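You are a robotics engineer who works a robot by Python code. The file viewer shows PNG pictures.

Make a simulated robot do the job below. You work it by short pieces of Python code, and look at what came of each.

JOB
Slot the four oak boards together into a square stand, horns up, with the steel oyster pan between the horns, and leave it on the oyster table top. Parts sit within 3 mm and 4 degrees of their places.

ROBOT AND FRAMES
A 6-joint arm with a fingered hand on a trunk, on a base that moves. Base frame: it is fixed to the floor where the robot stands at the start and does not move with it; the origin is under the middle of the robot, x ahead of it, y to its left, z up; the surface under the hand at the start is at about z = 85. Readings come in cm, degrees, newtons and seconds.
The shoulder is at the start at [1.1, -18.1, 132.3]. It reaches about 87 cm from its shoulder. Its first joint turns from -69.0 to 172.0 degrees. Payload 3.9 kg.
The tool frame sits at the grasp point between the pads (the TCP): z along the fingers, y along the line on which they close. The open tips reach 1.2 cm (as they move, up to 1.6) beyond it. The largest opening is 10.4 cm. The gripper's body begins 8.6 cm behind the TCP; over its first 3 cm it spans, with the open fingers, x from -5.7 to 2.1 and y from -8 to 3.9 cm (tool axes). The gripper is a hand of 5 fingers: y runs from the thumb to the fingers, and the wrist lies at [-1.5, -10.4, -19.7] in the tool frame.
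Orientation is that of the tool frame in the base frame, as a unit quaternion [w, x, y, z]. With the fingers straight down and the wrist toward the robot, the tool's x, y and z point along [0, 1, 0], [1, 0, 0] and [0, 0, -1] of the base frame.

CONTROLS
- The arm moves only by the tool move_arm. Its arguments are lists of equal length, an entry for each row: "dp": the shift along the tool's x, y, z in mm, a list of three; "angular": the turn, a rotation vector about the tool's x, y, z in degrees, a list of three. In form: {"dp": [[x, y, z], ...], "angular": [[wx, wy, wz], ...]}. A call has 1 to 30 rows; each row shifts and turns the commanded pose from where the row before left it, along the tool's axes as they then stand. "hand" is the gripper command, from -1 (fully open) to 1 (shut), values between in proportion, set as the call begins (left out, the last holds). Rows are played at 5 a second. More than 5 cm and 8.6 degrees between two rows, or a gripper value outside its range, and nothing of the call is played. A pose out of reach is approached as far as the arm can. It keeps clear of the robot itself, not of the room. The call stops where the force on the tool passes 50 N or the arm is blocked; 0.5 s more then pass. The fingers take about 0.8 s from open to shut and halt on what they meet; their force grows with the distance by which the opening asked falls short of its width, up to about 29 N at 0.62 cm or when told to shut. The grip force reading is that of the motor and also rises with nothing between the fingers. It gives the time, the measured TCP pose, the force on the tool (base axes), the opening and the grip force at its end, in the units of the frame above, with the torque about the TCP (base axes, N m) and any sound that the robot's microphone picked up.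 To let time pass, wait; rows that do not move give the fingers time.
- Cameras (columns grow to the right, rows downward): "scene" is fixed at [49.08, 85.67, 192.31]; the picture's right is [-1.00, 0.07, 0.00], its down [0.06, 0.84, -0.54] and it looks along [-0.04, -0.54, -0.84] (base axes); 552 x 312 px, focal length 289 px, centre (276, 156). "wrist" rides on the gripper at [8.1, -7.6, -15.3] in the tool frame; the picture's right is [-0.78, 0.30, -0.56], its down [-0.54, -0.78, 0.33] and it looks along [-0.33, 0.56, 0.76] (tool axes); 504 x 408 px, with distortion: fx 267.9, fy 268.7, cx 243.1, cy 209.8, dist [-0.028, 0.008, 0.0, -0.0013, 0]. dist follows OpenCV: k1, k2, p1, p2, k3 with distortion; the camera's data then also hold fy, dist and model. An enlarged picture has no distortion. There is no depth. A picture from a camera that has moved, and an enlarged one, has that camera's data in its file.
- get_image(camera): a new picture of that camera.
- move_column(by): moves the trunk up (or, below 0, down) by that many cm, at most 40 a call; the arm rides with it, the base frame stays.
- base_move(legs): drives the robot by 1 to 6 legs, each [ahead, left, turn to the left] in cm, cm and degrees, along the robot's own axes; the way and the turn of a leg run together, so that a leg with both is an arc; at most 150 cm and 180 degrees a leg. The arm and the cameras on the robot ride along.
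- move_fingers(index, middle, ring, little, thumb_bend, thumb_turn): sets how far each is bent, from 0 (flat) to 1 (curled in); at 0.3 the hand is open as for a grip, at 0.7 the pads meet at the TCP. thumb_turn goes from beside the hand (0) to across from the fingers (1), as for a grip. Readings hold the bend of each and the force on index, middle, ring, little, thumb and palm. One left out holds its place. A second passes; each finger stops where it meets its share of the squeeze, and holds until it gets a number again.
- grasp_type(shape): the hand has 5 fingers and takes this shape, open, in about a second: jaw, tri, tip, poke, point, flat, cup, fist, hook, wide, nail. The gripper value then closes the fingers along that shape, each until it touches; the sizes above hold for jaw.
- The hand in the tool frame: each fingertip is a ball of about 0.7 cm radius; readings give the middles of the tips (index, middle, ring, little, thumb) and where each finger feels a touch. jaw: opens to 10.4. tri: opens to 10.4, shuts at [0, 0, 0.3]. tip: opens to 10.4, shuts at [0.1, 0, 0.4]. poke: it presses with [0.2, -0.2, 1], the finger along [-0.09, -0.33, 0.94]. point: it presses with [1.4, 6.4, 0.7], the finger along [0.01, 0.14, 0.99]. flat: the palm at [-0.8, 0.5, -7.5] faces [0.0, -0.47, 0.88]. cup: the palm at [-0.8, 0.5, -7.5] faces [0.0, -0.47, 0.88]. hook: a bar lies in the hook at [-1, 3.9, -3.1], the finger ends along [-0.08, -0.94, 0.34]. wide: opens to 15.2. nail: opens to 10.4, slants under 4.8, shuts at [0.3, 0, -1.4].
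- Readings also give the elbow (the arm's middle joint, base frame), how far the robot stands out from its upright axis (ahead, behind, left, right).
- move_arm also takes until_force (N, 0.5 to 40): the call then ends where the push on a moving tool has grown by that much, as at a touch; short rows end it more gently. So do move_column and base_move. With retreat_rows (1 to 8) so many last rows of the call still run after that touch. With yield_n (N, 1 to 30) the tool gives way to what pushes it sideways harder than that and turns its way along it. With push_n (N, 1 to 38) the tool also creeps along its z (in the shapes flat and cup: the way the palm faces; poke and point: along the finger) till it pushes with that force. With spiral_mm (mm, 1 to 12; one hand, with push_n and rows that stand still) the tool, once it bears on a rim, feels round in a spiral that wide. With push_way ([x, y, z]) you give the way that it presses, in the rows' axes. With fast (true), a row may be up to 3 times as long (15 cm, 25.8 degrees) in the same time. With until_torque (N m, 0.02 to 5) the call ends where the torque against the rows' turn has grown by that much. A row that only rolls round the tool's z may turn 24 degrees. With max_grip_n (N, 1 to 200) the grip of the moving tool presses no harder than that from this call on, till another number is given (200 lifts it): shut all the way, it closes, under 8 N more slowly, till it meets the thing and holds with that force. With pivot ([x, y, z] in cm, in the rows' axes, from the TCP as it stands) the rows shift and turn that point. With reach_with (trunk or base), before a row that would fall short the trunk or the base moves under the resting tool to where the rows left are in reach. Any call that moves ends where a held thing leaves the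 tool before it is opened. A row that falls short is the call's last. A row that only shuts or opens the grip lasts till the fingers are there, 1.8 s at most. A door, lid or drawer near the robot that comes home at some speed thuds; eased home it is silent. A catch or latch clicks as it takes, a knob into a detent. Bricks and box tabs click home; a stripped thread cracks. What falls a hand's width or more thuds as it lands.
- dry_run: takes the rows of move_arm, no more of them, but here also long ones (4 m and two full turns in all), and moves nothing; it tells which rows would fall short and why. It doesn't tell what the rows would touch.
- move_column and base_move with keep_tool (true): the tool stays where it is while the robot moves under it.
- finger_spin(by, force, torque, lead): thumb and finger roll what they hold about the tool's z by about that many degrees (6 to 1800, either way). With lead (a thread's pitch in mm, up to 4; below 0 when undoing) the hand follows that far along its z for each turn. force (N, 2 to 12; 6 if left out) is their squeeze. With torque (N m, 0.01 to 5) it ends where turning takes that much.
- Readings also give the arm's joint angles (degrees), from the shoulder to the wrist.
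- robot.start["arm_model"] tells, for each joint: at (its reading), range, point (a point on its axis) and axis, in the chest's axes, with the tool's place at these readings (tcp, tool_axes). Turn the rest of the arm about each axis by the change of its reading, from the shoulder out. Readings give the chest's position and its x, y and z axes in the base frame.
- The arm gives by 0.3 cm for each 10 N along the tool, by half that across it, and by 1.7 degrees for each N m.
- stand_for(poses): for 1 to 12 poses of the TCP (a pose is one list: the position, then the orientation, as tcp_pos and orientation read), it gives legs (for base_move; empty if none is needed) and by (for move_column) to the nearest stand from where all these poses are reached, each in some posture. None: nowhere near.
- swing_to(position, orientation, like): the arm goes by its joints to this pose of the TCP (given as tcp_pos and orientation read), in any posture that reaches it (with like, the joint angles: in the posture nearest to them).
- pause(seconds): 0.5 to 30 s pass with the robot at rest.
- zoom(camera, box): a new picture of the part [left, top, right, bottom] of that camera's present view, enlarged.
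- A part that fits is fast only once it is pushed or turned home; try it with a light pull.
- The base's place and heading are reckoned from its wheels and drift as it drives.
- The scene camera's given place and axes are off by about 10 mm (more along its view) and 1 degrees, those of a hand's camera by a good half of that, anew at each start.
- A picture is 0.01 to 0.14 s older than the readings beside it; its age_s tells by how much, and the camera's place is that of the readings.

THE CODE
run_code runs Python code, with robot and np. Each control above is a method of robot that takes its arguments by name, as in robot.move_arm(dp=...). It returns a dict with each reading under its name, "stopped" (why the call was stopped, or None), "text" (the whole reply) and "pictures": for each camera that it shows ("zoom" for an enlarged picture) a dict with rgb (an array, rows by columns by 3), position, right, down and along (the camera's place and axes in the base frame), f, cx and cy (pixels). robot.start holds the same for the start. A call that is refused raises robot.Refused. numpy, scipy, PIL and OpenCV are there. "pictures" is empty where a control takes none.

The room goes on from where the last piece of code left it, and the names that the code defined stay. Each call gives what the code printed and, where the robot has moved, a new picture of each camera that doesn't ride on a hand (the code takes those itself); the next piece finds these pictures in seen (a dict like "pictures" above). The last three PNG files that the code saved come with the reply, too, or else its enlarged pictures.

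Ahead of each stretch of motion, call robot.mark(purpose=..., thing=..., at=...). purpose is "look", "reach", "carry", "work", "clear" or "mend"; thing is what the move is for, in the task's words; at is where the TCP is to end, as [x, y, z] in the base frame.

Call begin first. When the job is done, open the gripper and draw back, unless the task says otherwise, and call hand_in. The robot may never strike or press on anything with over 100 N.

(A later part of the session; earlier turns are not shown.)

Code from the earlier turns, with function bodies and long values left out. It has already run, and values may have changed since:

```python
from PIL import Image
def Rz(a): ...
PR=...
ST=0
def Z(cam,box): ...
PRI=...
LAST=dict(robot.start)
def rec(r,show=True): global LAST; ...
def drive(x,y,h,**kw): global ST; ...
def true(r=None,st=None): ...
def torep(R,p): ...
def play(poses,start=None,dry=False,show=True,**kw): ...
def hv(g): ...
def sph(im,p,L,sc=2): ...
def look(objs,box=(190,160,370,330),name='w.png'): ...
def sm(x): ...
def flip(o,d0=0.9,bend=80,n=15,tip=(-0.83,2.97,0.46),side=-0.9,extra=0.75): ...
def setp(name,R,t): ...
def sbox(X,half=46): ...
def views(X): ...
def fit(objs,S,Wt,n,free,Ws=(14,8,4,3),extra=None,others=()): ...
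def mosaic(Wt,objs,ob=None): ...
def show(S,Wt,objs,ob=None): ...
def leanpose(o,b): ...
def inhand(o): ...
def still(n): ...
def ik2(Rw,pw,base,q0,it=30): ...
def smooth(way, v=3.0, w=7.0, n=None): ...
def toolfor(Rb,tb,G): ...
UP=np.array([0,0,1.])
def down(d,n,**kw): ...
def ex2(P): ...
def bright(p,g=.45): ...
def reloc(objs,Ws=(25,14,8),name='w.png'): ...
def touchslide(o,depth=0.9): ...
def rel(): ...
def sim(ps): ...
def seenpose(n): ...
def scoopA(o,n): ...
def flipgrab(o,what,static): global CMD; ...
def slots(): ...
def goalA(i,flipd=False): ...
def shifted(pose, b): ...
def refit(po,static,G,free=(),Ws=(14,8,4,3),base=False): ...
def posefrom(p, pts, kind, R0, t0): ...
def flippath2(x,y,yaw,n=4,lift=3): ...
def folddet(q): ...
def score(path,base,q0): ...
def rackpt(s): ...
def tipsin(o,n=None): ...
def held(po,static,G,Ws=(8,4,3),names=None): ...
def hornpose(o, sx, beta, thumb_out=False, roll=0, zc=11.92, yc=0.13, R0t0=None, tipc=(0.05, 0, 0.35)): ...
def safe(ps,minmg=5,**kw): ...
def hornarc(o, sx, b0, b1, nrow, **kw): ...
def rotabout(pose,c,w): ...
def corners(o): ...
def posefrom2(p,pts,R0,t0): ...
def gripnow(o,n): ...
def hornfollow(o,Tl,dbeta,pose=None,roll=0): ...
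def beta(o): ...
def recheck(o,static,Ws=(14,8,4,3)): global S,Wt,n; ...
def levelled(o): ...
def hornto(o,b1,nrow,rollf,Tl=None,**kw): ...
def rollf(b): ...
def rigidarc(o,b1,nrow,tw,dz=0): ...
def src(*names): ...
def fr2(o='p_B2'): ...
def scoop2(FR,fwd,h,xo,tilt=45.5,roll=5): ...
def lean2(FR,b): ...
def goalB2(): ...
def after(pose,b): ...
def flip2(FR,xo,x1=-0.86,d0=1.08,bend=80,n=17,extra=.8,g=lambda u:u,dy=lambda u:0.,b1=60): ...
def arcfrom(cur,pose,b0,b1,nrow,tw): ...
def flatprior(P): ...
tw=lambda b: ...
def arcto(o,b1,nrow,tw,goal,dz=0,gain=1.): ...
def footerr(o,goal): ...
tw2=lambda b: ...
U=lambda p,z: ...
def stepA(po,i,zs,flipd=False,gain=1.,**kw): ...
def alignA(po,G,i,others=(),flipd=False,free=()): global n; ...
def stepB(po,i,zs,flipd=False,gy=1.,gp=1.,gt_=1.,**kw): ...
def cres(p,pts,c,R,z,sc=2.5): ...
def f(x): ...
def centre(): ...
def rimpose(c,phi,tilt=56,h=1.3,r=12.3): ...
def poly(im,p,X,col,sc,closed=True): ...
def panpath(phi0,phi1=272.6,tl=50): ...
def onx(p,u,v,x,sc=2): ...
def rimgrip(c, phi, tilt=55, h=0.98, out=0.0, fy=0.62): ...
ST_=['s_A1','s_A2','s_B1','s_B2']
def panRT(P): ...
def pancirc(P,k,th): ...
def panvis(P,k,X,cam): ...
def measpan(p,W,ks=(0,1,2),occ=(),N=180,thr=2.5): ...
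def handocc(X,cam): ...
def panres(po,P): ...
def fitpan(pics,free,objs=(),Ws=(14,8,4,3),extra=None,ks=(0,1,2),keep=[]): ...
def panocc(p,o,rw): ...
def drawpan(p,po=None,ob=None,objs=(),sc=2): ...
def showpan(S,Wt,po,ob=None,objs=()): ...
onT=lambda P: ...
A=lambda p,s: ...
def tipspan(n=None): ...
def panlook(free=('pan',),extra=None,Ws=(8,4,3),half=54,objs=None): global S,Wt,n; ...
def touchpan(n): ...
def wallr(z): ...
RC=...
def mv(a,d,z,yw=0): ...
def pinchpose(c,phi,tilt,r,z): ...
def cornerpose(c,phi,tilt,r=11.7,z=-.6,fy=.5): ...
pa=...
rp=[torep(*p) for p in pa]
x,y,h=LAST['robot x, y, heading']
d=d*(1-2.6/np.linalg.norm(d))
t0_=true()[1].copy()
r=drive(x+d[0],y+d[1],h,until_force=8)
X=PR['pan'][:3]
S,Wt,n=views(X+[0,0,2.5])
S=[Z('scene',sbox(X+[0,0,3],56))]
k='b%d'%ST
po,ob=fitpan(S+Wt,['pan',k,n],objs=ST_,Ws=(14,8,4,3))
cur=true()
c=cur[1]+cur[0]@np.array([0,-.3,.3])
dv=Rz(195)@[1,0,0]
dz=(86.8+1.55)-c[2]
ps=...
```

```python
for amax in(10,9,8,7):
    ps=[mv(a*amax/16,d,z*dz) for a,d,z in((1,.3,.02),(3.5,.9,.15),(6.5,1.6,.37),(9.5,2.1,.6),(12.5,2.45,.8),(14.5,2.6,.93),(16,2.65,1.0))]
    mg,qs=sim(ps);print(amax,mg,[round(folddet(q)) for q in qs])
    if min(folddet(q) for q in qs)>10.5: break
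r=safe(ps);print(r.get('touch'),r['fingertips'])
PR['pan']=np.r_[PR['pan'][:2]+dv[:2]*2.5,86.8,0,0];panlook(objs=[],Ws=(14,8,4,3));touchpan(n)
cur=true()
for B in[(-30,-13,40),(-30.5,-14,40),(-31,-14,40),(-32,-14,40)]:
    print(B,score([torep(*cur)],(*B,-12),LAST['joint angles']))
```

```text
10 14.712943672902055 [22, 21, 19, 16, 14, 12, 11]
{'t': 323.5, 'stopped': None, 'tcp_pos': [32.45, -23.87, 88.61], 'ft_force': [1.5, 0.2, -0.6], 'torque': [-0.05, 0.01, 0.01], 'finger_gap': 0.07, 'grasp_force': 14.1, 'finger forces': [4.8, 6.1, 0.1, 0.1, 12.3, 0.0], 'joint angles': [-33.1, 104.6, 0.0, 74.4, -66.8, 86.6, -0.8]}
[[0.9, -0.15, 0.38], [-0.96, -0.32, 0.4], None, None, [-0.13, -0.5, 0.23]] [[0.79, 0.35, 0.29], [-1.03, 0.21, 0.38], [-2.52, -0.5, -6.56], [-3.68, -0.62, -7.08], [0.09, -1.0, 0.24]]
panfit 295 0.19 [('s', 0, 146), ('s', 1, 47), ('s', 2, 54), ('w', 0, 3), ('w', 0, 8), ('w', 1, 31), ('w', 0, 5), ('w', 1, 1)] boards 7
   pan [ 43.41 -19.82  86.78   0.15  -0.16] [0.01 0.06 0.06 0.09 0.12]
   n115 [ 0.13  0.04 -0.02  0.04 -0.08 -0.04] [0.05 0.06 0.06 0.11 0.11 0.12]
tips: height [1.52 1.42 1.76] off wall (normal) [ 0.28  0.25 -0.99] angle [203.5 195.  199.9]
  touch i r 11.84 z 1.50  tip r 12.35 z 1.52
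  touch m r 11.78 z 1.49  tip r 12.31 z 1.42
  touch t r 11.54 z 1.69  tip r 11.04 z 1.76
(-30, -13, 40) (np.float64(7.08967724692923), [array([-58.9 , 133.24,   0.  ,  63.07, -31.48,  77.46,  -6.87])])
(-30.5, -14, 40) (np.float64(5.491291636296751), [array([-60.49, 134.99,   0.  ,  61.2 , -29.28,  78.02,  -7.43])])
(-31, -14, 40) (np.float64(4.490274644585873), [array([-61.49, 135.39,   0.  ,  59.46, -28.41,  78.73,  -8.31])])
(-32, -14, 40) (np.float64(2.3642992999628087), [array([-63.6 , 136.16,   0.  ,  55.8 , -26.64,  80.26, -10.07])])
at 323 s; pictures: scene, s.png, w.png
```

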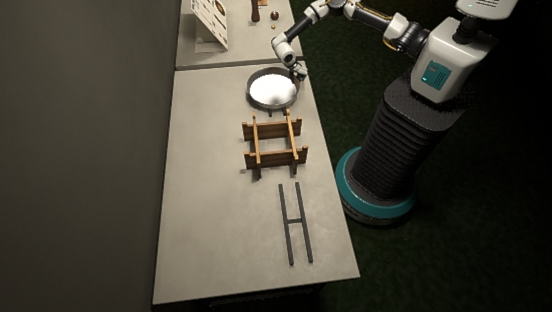

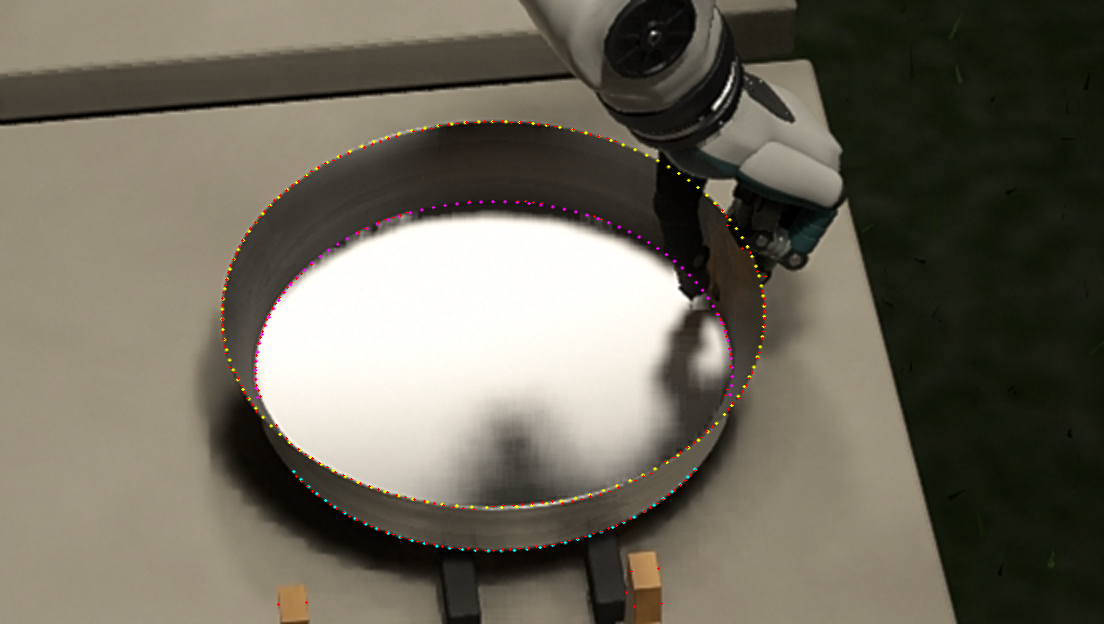

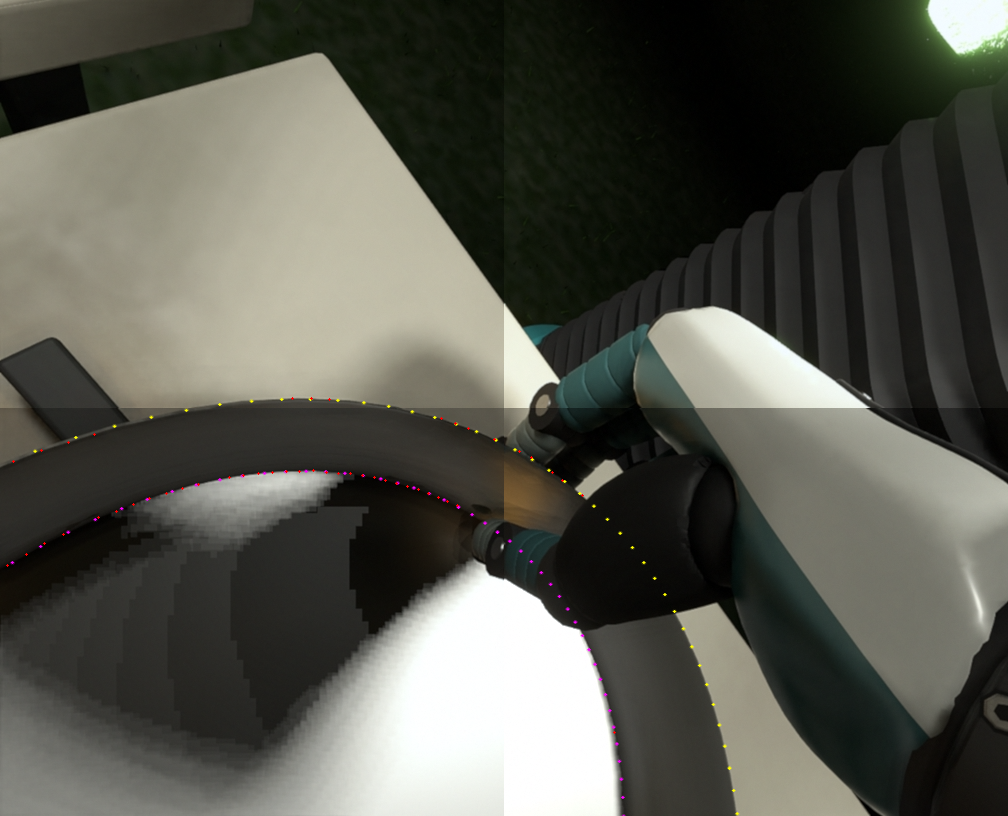

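```python
PP=np.r_[PR['pan'][:2],86.8]
robot.mark(purpose='reach',thing='steel oyster pan: fingers under its floor, thumb inside',at=cornerpose(PP,182.6,44,11.2,-.9,1.9)[1].round(1).tolist())
cur=true();r=play([(cur[0],cur[1]+UP*.1)]*2,hand=hv(2.4));assert r['finger_gap']>1.8
r=drive(-30.4,-13.2,40.3,keep_tool=True);print(r.get('touch'),r['fingertips'])
X=PR['pan'][:3];S,Wt,n=views(X+[0,0,2.5]);S=[Z('scene',sbox(X+[0,0,3],56))]
onR=lambda P:np.r_[(P['pan'][2]-86.8)/.02,P['pan'][3:]/.05]
po,ob=fitpan(S,['pan'],Ws=(8,4,3),extra=onR)
k='b%d'%ST;PRI[k]=(PR[k].copy(),np.array([1.5,1.5,.4]))
po,ob=fitpan(S+Wt,['pan',k,n],objs=ST_,Ws=(20,14,8,4,3),extra=onR);showpan(S[0],Wt,po,ob,objs=[]);tipspan(n)
```

```text
{'t': 324.5, 'stopped': None, 'tcp_pos': [32.41, -23.96, 88.78], 'ft_force': [0.2, -0.9, 0.2], 'torque': [-0.03, -0.03, 0.0], 'finger_gap': 2.32, 'grasp_force': 0.2, 'finger forces': [0.0, 0.0, 0.0, 0.0, 0.1, 0.0], 'joint angles': [-32.7, 104.4, 0.0, 74.5, -67.0, 86.9, -0.8]}
{'t': 328.0, 'stopped': None, 'tcp_pos': [32.41, -23.95, 88.79], 'ft_force': [0.0, 0.0, 0.3], 'torque': [-0.01, 0.01, 0.03], 'finger_gap': 2.53, 'grasp_force': 0.0, 'finger forces': [0.0, 0.0, 0.1, 0.0, 0.0, 0.1], 'joint angles': [-59.1, 133.3, 0.0, 61.8, -31.1, 78.1, -7.6]}
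base [-30.92, -13.3, 40.3]
None [[0.86, 1.95, 0.39], [-0.8, 1.97, 0.27], [-2.55, -0.72, -5.52], [-3.65, -0.81, -6.19], [-0.06, -2.11, 0.29]]
panfit 250 0.27 [('s', 0, 153), ('s', 1, 44), ('s', 2, 53)] boards 0
   pan [ 43.41 -19.8   86.8    0.04  -0.02] [0.01 0.03 0.02 0.04 0.05]
panfit 300 0.26 [('s', 0, 152), ('s', 1, 44), ('s', 2, 52), ('w', 0, 10), ('w', 1, 32), ('w', 0, 8), ('w', 1, 2)] boards 7
   pan [ 43.41 -19.79  86.8    0.05  -0.03] [0.01 0.03 0.02 0.04 0.05]
   b17 [ 0.09 -0.3  -0.99] [0.26 0.09 0.39]
   n116 [-0.    0.   -0.04 -0.02  0.03  0.  ] [0.08 0.08 0.05 0.11 0.11 0.12]
tips: height [1.29 1.39 1.99] off wall (normal) [ 2.05  2.15 -1.8 ] angle [204.  197.3 199.2]
at 328 s; pictures: scene, s.png, w.png
```

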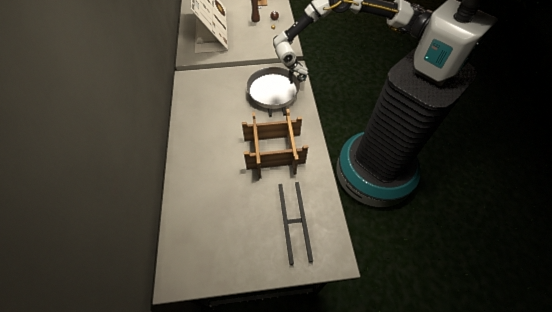

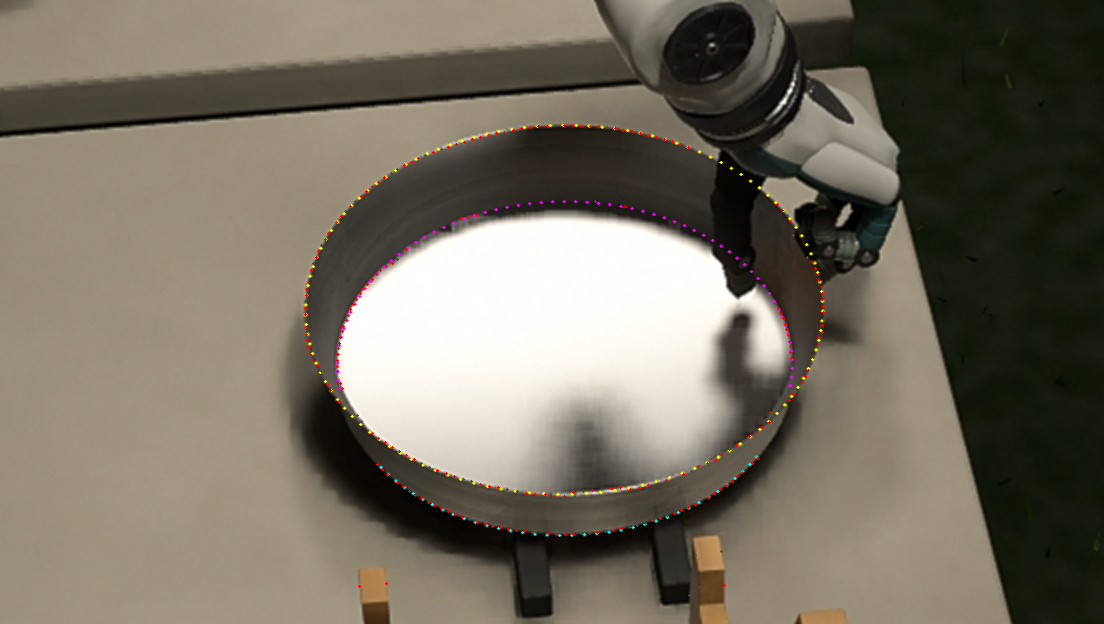

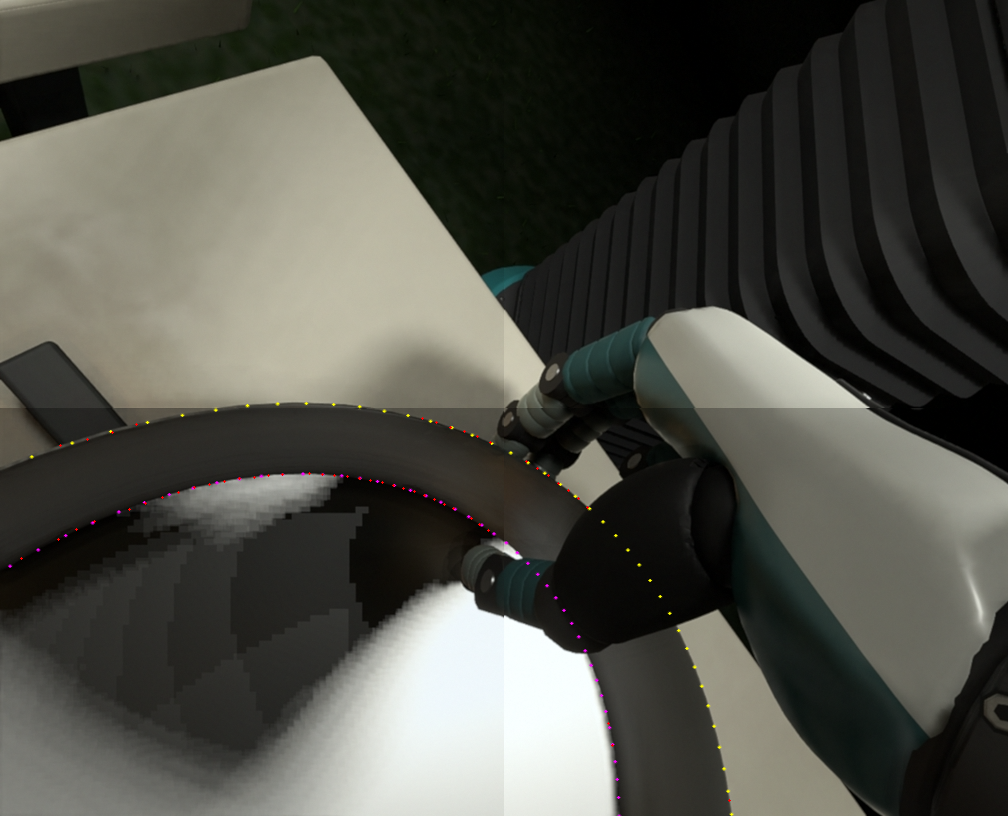

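```python
PP=np.r_[PR['pan'][:2],86.8]
r=rec(robot.move_fingers(index=.69,middle=.69,ring=1,little=1,thumb_bend=.47));print(r['fingertips'],r.get('touch'))
FY=np.mean(np.array(r['fingertips'])[:2,1]);print(FY)
cur=seenpose(n);E0=Rz(199.5)@[1,0,0];f0=(cur[1]+cur[0]@[0,FY,.35]-PP);print(np.hypot(*f0[:2]),f0[2])
way=[cur,cornerpose(PP,192,66,13.15,.7,FY),cornerpose(PP,185,50,13.05,-.35,FY),cornerpose(PP,182.6,45,12.9,-.6,FY)]
ps=smooth(way,v=1.5,w=4.5);mg,qs=sim(ps);print(len(ps),mg,[round(folddet(q)) for q in qs])
for R,t in ps[::2]:
    T=np.array(r['fingertips'])@R.T+t-PP;print(np.c_[np.hypot(T[:,0],T[:,1]),T[:,2]][[0,2,4]].round(1).tolist())
r=safe(ps,start=cur,until_force=3);print(r.get('touch'),r['fingertips'])
panlook(objs=[],Ws=(8,4,3),extra=onR)
```

```text
{'t': 329.1, 'stopped': None, 'tcp_pos': [32.43, -24.0, 88.76], 'ft_force': [0.0, 0.3, -0.7], 'torque': [0.02, 0.0, 0.02], 'finger_gap': 3.16, 'grasp_force': 0.2, 'finger forces': [0.0, 0.0, 0.0, 0.0, 0.0, 0.1], 'joint angles': [-59.1, 133.2, 0.0, 61.8, -31.1, 78.1, -7.6]}
[[0.57, 0.8, 0.42], [-1.12, 0.9, 0.35], [-2.49, -0.9, -6.39], [-3.56, -0.96, -6.71], [-0.35, -3.68, 0.31]] None
0.8500000000000001
13.122173603779155 1.4447317876669814
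13 6.846933054483342 [30, 30, 29, 28, 27, 26, 24, 22, 21, 20, 19, 19, 18]
[[13.1, 1.3], [13.0, 8.3], [8.7, 2.2]]
[[13.1, 1.1], [13.5, 8.1], [8.8, 2.4]]
[[13.1, 0.8], [14.2, 7.8], [9.0, 2.5]]
[[13.1, 0.4], [15.0, 7.2], [9.2, 2.6]]
[[13.0, -0.1], [15.8, 6.4], [9.5, 2.6]]
[[12.9, -0.4], [16.4, 5.8], [9.7, 2.6]]
[[12.8, -0.6], [16.6, 5.4], [9.7, 2.6]]
{'t': 332.8, 'stopped': None, 'tcp_pos': [31.5, -20.3, 87.12], 'ft_force': [0.1, 0.8, 0.7], 'torque': [0.0, 0.04, 0.03], 'finger_gap': 3.15, 'grasp_force': 0.3, 'finger forces': [0.1, 0.9, 0.0, 0.0, 0.1, 0.0], 'joint angles': [-42.3, 124.2, 0.0, 94.3, -68.7, 35.8, 49.0]}
[None, [-1.08, 2.77, 0.05], None, None, None] [[0.57, 0.8, 0.42], [-1.17, 0.77, 0.45], [-2.49, -0.9, -6.39], [-3.56, -0.96, -6.71], [-0.35, -3.68, 0.31]]
panfit 318 0.23 [('s', 0, 154), ('s', 1, 63), ('s', 2, 50), ('w', 0, 24), ('w', 1, 1), ('w', 2, 14), ('w', 0, 5), ('w', 1, 7)] boards 13
   pan [ 43.41 -19.8   86.79   0.05  -0.02] [0.01 0.02 0.02 0.04 0.04]
   n117 [ 0.03  0.02 -0.   -0.08  0.01  0.01] [0.03 0.04 0.04 0.07 0.1  0.11]
tips: height [-0.55 -0.54  2.7 ] off wall (normal) [ 0.86  0.86 -2.5 ] angle [185.2 177.3 180.6]
at 333 s; pictures: scene, s.png, w.png
```

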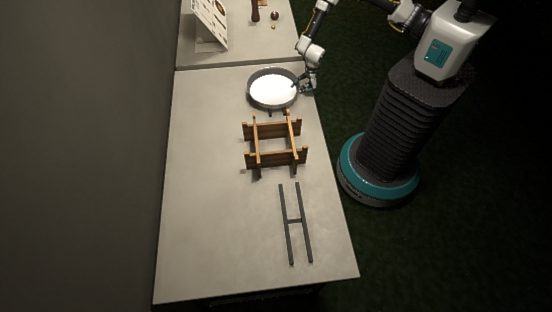

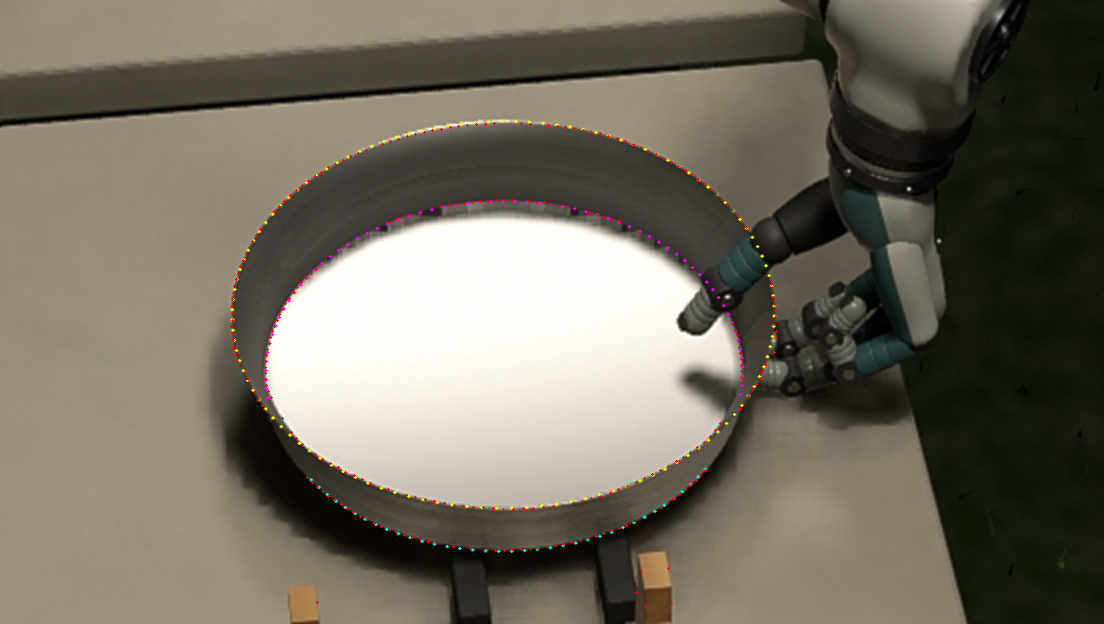

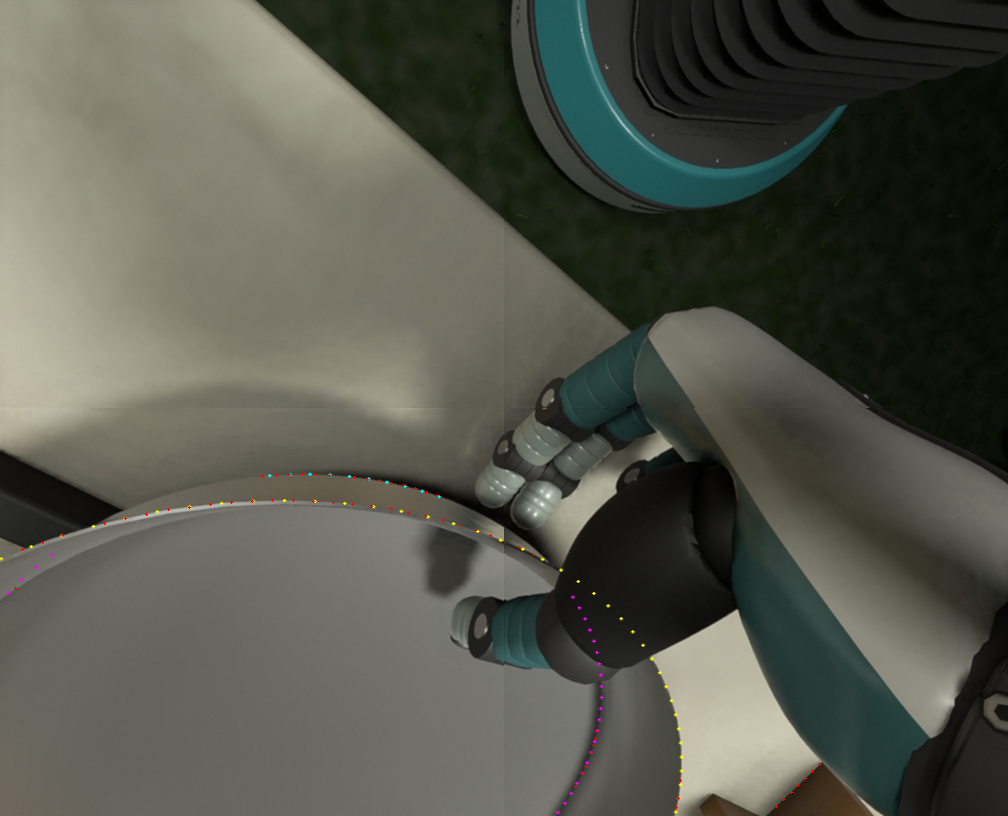

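```python
cur=seenpose(n);FY=.8
ps=[cornerpose(PP,182.6,tl,rr,z,FY) for tl,rr,z in((47.5,12.75,-.58),(50.5,12.75,-.66),(53,12.7,-.76),(54,12.5,-.82),(54.5,12.1,-.83),(54.5,11.7,-.83),(54.5,11.3,-.83),(54.5,10.95,-.83),(54.5,10.8,-.83))]
r=safe(ps,start=cur,until_force=4);print(r.get('touch'),r['fingertips'])
def tipsrz(n):
    R,t=seenpose(n);Rp,tp_=panRT(PR);T=(np.array(LAST['fingertips'])@R.T+t-tp_)@Rp;z=Rp.T@R[:,2]
    print('tips r,z',np.c_[np.hypot(T[:,0],T[:,1]),T[:,2]][[0,1,4]].round(2).tolist(),'theta_rel %.1f'%np.degrees(np.arccos(-z[2])),'theta %.1f'%np.degrees(np.arccos(-R[2,2])))
panlook(objs=[],Ws=(8,4,3));tipsrz(n);touchpan(n)
```

```text
{'t': 335.1, 'stopped': None, 'tcp_pos': [33.48, -20.05, 86.76], 'ft_force': [-1.9, 0.6, 1.3], 'torque': [-0.04, -0.06, 0.04], 'finger_gap': 3.15, 'grasp_force': 2.6, 'finger forces': [0.1, 2.0, 3.5, 0.0, 0.0, 0.1], 'joint angles': [-48.7, 128.1, 0.0, 83.4, -45.7, 43.1, 28.5]}
[None, [-1.04, 2.82, 0.06], [-2.76, -1.3, -4.59], None, None] [[0.57, 0.8, 0.42], [-1.01, 0.9, 0.34], [-2.53, -0.97, -6.32], [-3.64, -1.0, -6.75], [-0.35, -3.68, 0.31]]
panfit 294 0.33 [('s', 0, 157), ('s', 1, 63), ('s', 2, 53), ('w', 1, 9), ('w', 0, 4), ('w', 1, 8)] boards 9
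   pan [ 44.01 -19.86  86.8    0.03   1.51] [0.01 0.03 0.03 0.08 0.12]
   n118 [ 0.27  0.01 -0.03 -0.1  -0.14 -0.08] [0.05 0.06 0.05 0.08 0.11 0.12]
tips: height [-1.18 -1.18  1.63] off wall (normal) [-0.66 -0.48 -4.23] angle [184.7 176.6 178.5]
tips r,z [[11.11, -1.18], [11.29, -1.18], [7.63, 1.63]] theta_rel 37.5 theta 36.0
  touch m r 12.98 z -2.13  tip r 11.29 z -1.18
  touch r r 12.84 z 4.06  tip r 14.07 z 5.23
at 335 s; pictures: scene, s.png, w.png
```

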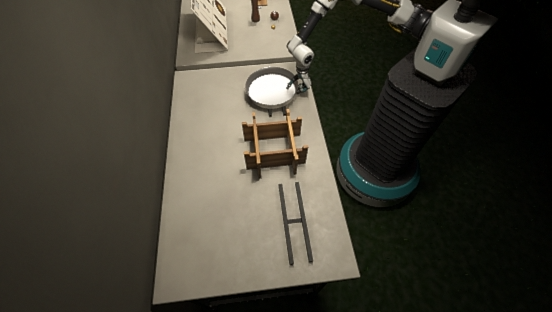

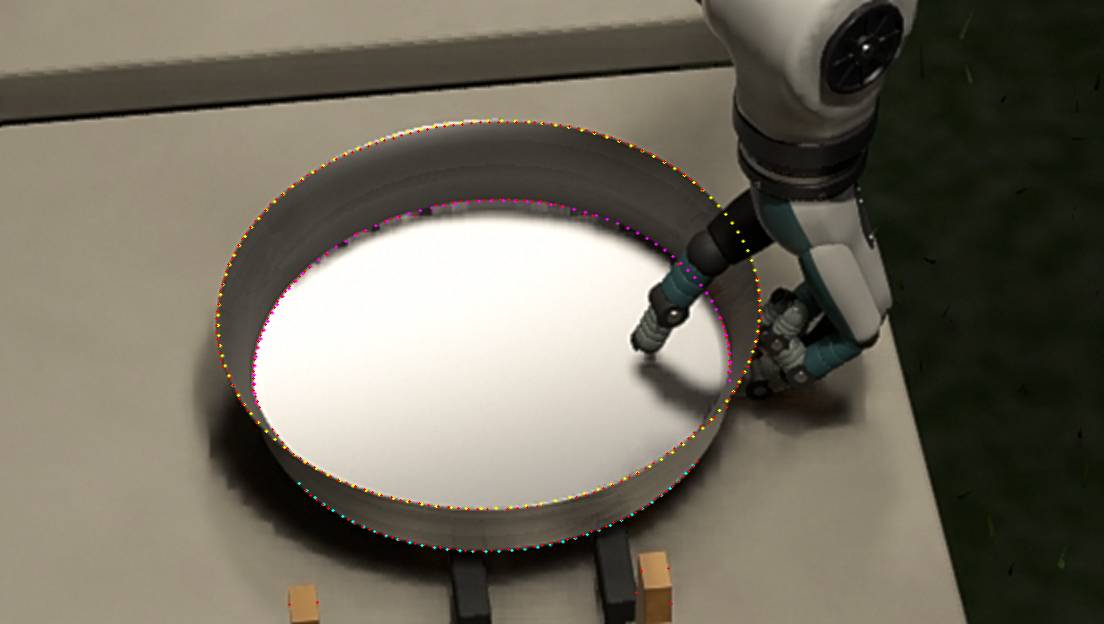

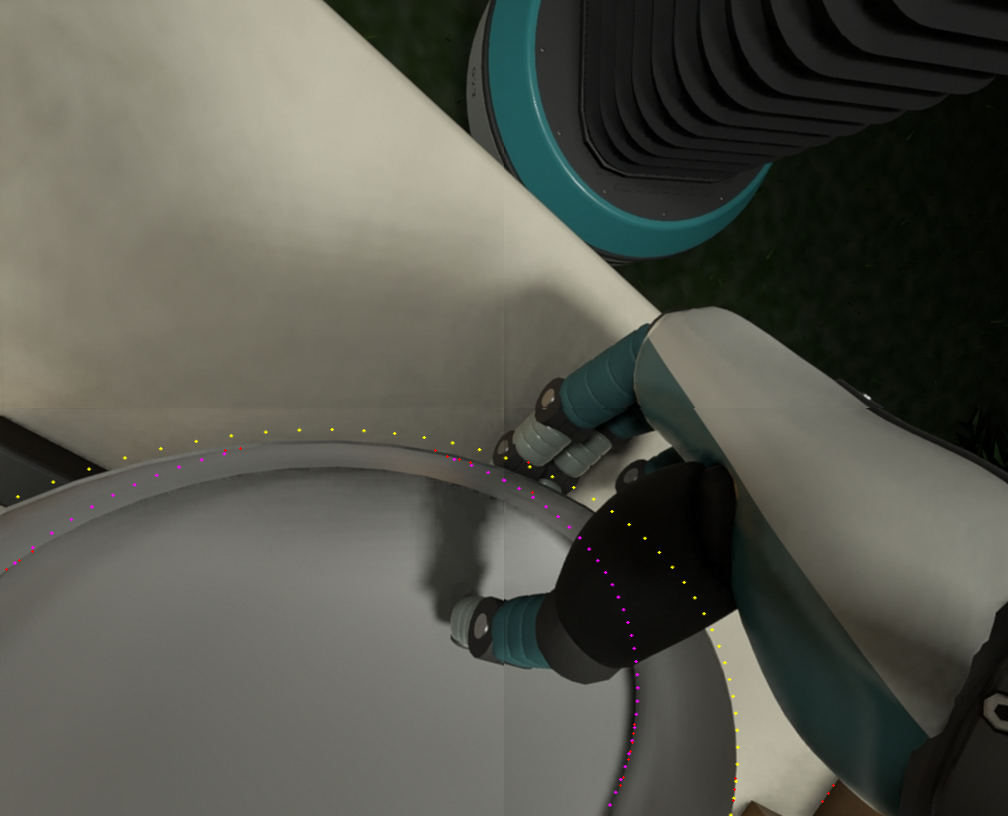

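```python
def panlook(extra=None,Ws=(8,4,3),half=56,new=True,wW=(6,4,3),objs=()):
    global n,S,Wt
    X=PR['pan'][:3]
    if new: S,Wt,n=views(X+[0,0,2.5]);S=[Z('scene',sbox(X+[-2,0,3],half))]
    PR[n]=np.zeros(6);po,ob=fitpan(S,['pan'],Ws=Ws,extra=extra)
    po,ob=fitpan(S+Wt,['pan',n],objs=ST_,Ws=wW,extra=extra);showpan(S[0],Wt,po,ob,objs=objs);tipsrz(n);touchpan(n)
PR['pan']=np.array([44.,-19.85,86.8,0,0]);panlook(extra=onR,new=False)
```

```text
panfit 243 0.64 [('s', 0, 144), ('s', 1, 51), ('s', 2, 48)] boards 0
   pan [ 44.09 -19.79  86.8    0.     0.08] [0.02 0.03 0.02 0.04 0.05]
panfit 275 0.62 [('s', 0, 141), ('s', 1, 51), ('s', 2, 51), ('w', 0, 21), ('w', 1, 3), ('w', 0, 3), ('w', 1, 5)] boards 10
   pan [ 44.1  -19.8   86.79   0.     0.08] [0.02 0.02 0.02 0.04 0.05]
   n118 [-0.06  0.07 -0.11 -0.04  0.07  0.1 ] [0.03 0.04 0.05 0.08 0.11 0.11]
tips r,z [[11.63, -0.98], [11.83, -0.98], [8.09, 1.73]] theta_rel 35.9 theta 35.8
  touch m r 13.54 z -1.88  tip r 11.83 z -0.98
  touch r r 13.22 z 4.30  tip r 14.42 z 5.51
at 335 s; pictures: s.png, w.png
```

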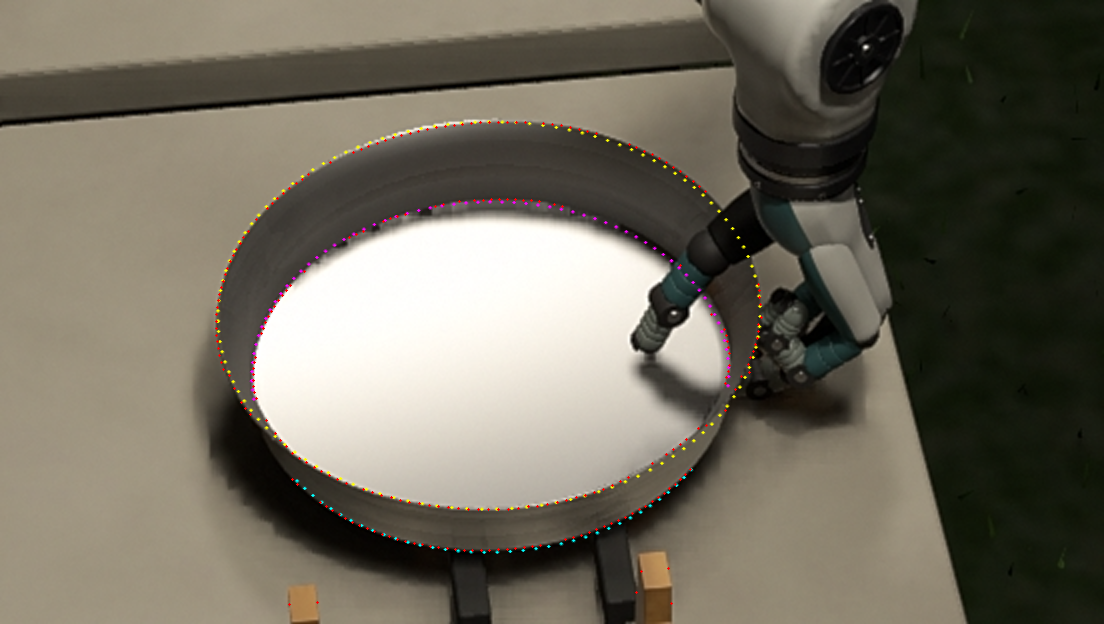

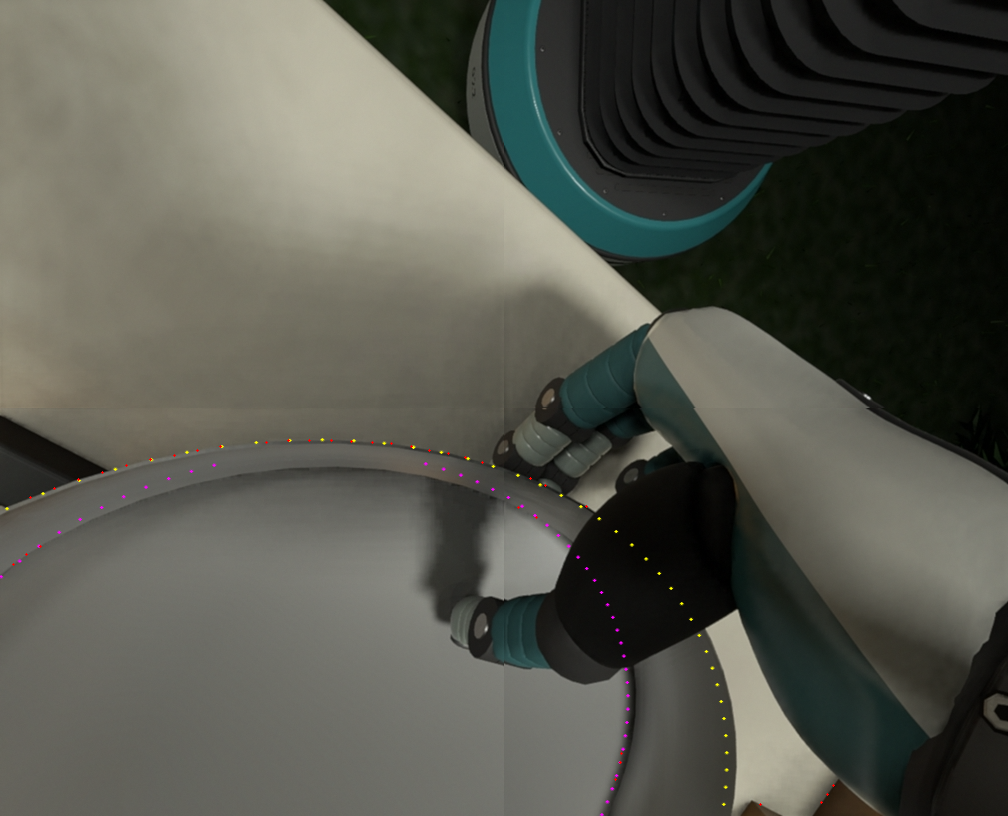

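```python
a=robot.zoom(camera='scene',box=sbox(np.array([40,-19.8,88]),56))['pictures']['zoom']['rgb']
b=robot.get_image(camera='wrist')['pictures']['wrist']['rgb']
c=robot.get_image(camera='scene')['pictures']['scene']['rgb']
Image.fromarray(a).save('s.png');Image.fromarray(b).resize((1008,816)).save('w.png');Image.fromarray(c).resize((1104,624)).save('c.png')
print(n,PR[n],PR['pan']);tipsrz(n);touchpan(n);print(true(),seenpose(n))
```

```text
n118 [-0.06  0.07 -0.11 -0.04  0.07  0.1 ] [ 44.1  -19.8   86.79   0.     0.08]
tips r,z [[11.63, -0.98], [11.83, -0.98], [8.09, 1.73]] theta_rel 35.9 theta 35.8
  touch m r 13.54 z -1.88  tip r 11.83 z -0.98
  touch r r 13.22 z 4.30  tip r 14.42 z 5.51
(array([[ 0.05, -0.81,  0.58],
       [-1.  , -0.04,  0.03],
       [ 0.  , -0.59, -0.81]]), array([ 32.97, -20.15,  86.76])) (array([[ 0.05, -0.81,  0.58],
       [-1.  , -0.04,  0.03],
       [ 0.  , -0.58, -0.81]]), array([ 32.87, -20.09,  86.64]))
at 335 s; pictures: s.png, w.png, c.png
```

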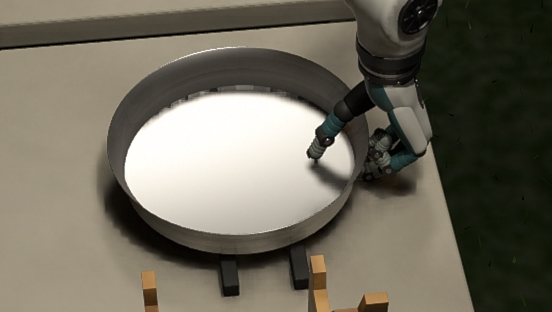

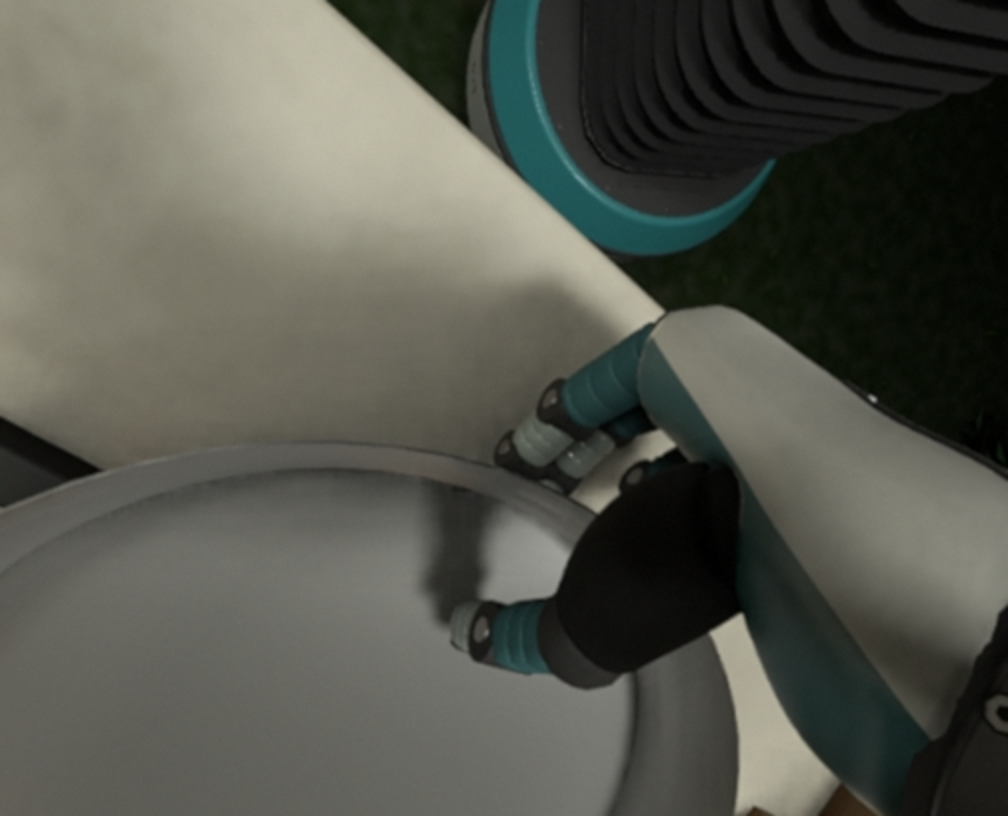

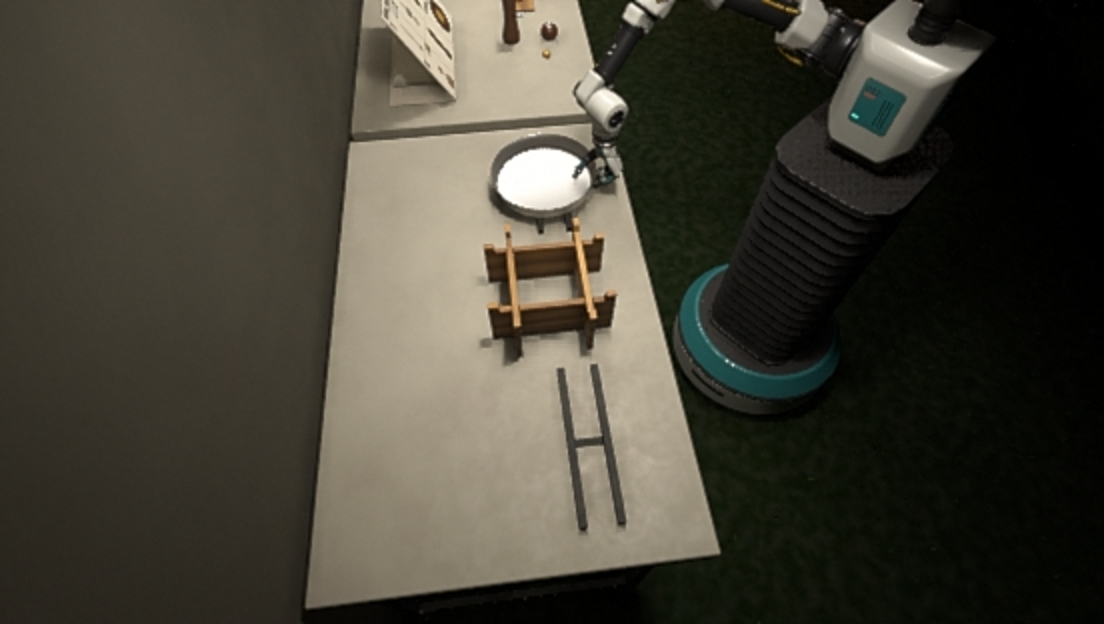

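```python
phi=182.6;E=Rz(phi)@np.array([1.,0,0]);AX=np.cross(UP,E)
cur=true();ct=cur[1]+cur[0]@np.array([0,.85,.38])
def mv(cur,c,din,dup,a):
    R,p=rotabout(cur,c,AX*a);return R,p-E*din+UP*dup
way=[cur,mv(cur,ct,.35,.35,6),mv(cur,ct,1.0,1.6,14)]
print('theta end',np.degrees(np.arccos(-way[-1][0][2,2])))
ps=smooth(way,v=.35,w=2.2)
print(len(ps),sim(ps)[0],[round(folddet(q),1) for q in sim(ps)[1]])
robot.mark(purpose='reach',thing='steel oyster pan',at=[float(x) for x in torep(*way[-1])[1]])
r=safe(ps+[ps[-1]]*2,until_force=8)
print(r.get('touch'),r['fingertips'])
PR['pan']=np.array([44.1,-19.8,87.05,0,5.3])
panlook()
```

```text
theta end 49.840702319391625
10 17.08900611467241 [np.float64(25.0), np.float64(24.5), np.float64(23.8), np.float64(23.1), np.float64(22.4), np.float64(21.7), np.float64(21.0), np.float64(20.4), np.float64(19.9), np.float64(19.5)]
{'t': 338.1, 'stopped': None, 'tcp_pos': [34.29, -20.1, 88.35], 'ft_force': [0.8, 0.1, -1.5], 'torque': [0.02, 0.02, 0.01], 'finger_gap': 2.81, 'grasp_force': 0.6, 'finger forces': [1.0, 0.2, 0.1, 0.0, 0.1, 0.0], 'joint angles': [-42.3, 126.1, 0.0, 91.9, -70.3, 34.1, 50.3]}
[[0.62, 0.18, -0.53], None, None, None, None] [[0.64, 0.47, 0.3], [-1.2, 0.62, 0.34], [-2.52, -0.95, -6.22], [-3.64, -1.0, -6.75], [-0.35, -3.68, 0.31]]
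panfit 274 0.28 [('s', 0, 158), ('s', 1, 69), ('s', 2, 47)] boards 0
   pan [ 44.04 -19.57  87.35  -0.11   6.28] [0.01 0.13 0.12 0.12 0.12]
panfit 353 0.32 [('s', 0, 157), ('s', 1, 70), ('s', 2, 46), ('w', 0, 25), ('w', 1, 26), ('w', 2, 11), ('w', 0, 6), ('w', 1, 12)] boards 30
   pan [ 44.02 -19.71  87.22  -0.21   6.38] [0.01 0.02 0.02 0.06 0.08]
   n119 [-0.06 -0.03 -0.08 -0.14  0.    0.31] [0.03 0.04 0.04 0.06 0.08 0.06]
tips r,z [[10.45, -0.68], [10.55, -0.85], [8.11, 2.74]] theta_rel 55.9 theta 49.5
  touch i r 10.97 z 0.02  tip r 10.45 z -0.68
at 338 s; pictures: scene, s.png, w.png
```

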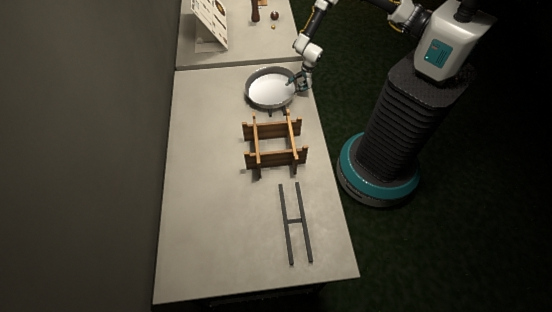

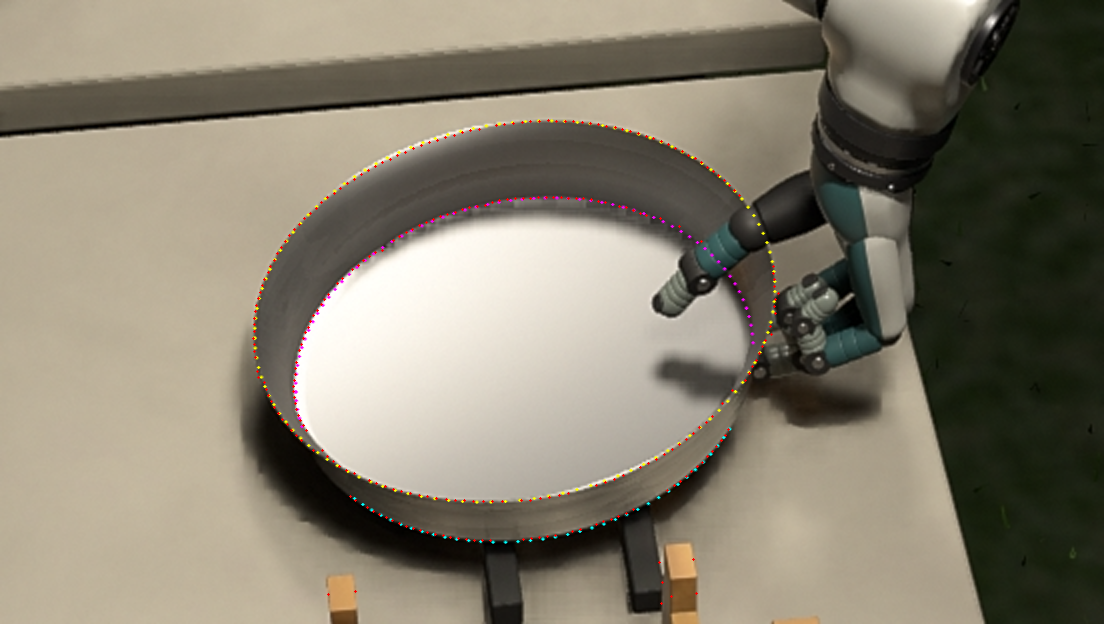

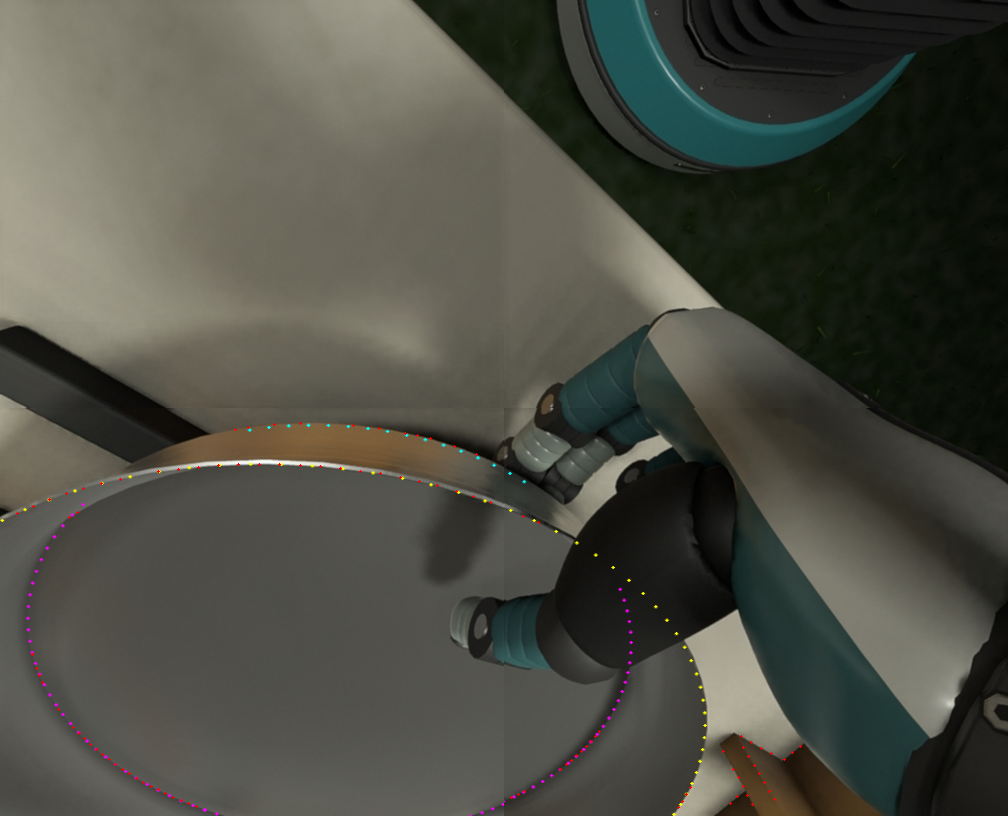

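```python
robot.mark(purpose='reach',thing='steel oyster pan',at=LAST['tcp_pos'])
r=rec(robot.move_arm(**still(8),hand=1,max_grip_n=22))
print(r['text'])
panlook(Ws=(14,8,4,3))
```

```text
{'t': 341.1, 'stopped': None, 'tcp_pos': [34.39, -20.06, 88.35], 'ft_force': [1.3, 0.3, 0.3], 'torque': [0.05, -0.19, -0.03], 'finger_gap': 0.25, 'grasp_force': 22.0, 'finger forces': [10.9, 11.8, 0.0, 0.0, 22.9, 0.0], 'joint angles': [-42.4, 126.3, 0.0, 91.9, -70.7, 33.8, 50.8]}
t: 341.1
tcp_pos: [34.39, -20.06, 88.35]
orientation: [-0.307, 0.662, -0.619, 0.291]
ft_force: [1.3, 0.3, 0.3]
mean force: [1.08, 0.77, -0.35]
torque: [0.05, -0.19, -0.03]
finger_gap: 0.25
grasp_force: 22.0
shape: tri
bend: [0.7, 0.7, 1.0, 1.0, 0.68, 1.0]
finger forces: [10.9, 11.8, 0.0, 0.0, 22.9, 0.0]
fingertips: [[1.03, 0.76, 0.36], [-0.53, 0.74, 0.47], [-2.43, -0.39, -6.6], [-3.72, -0.61, -7.14], [0.1, -0.77, 0.24]]
touch: [[0.98, 0.7, -0.34], [-0.46, 0.46, 0.09], -, -, [0.1, -0.35, 0.56]]
joint angles: [-42.4, 126.3, 0.0, 91.9, -70.7, 33.8, 50.8]
elbow: [12.52, -35.36, 131.75]
joints allow a turn about the tool's z of: [40.0, -40.0]
trunk travel left (down, up): [-30.6, 15.1]
robot x, y, heading: [-30.92, -13.29, 40.3]
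stands out: [47.0, 31.1, 28.4, 53.7]
chest position: [-31.18, -14.16, 120.14]
chest axes: [[0.7625, 0.6439, -0.063], [-0.645, 0.7641, 0.0037], [0.0506, 0.0378, 0.998]]
panfit 266 0.29 [('s', 0, 158), ('s', 1, 64), ('s', 2, 44)] boards 0
   pan [ 43.99 -19.65  87.21  -0.     4.66] [0.01 0.14 0.13 0.12 0.12]
panfit 339 0.32 [('s', 0, 148), ('s', 1, 65), ('s', 2, 45), ('w', 0, 22), ('w', 1, 35), ('w', 2, 7), ('w', 0, 5), ('w', 1, 12)] boards 31
   pan [ 43.97 -19.77  87.1   -0.09   4.75] [0.01 0.02 0.02 0.06 0.09]
   n120 [-0.03 -0.07  0.04 -0.1  -0.07  0.29] [0.03 0.04 0.04 0.06 0.08 0.06]
tips r,z [[10.41, -0.38], [10.28, -0.44], [9.58, 0.93]] theta_rel 54.9 theta 50.1
  touch i r 10.94 z 0.07  tip r 10.41 z -0.38
  touch m r 10.43 z 0.01  tip r 10.28 z -0.44
  touch t r 9.57 z 0.40  tip r 9.58 z 0.93
at 341 s; pictures: scene, s.png, w.png
```

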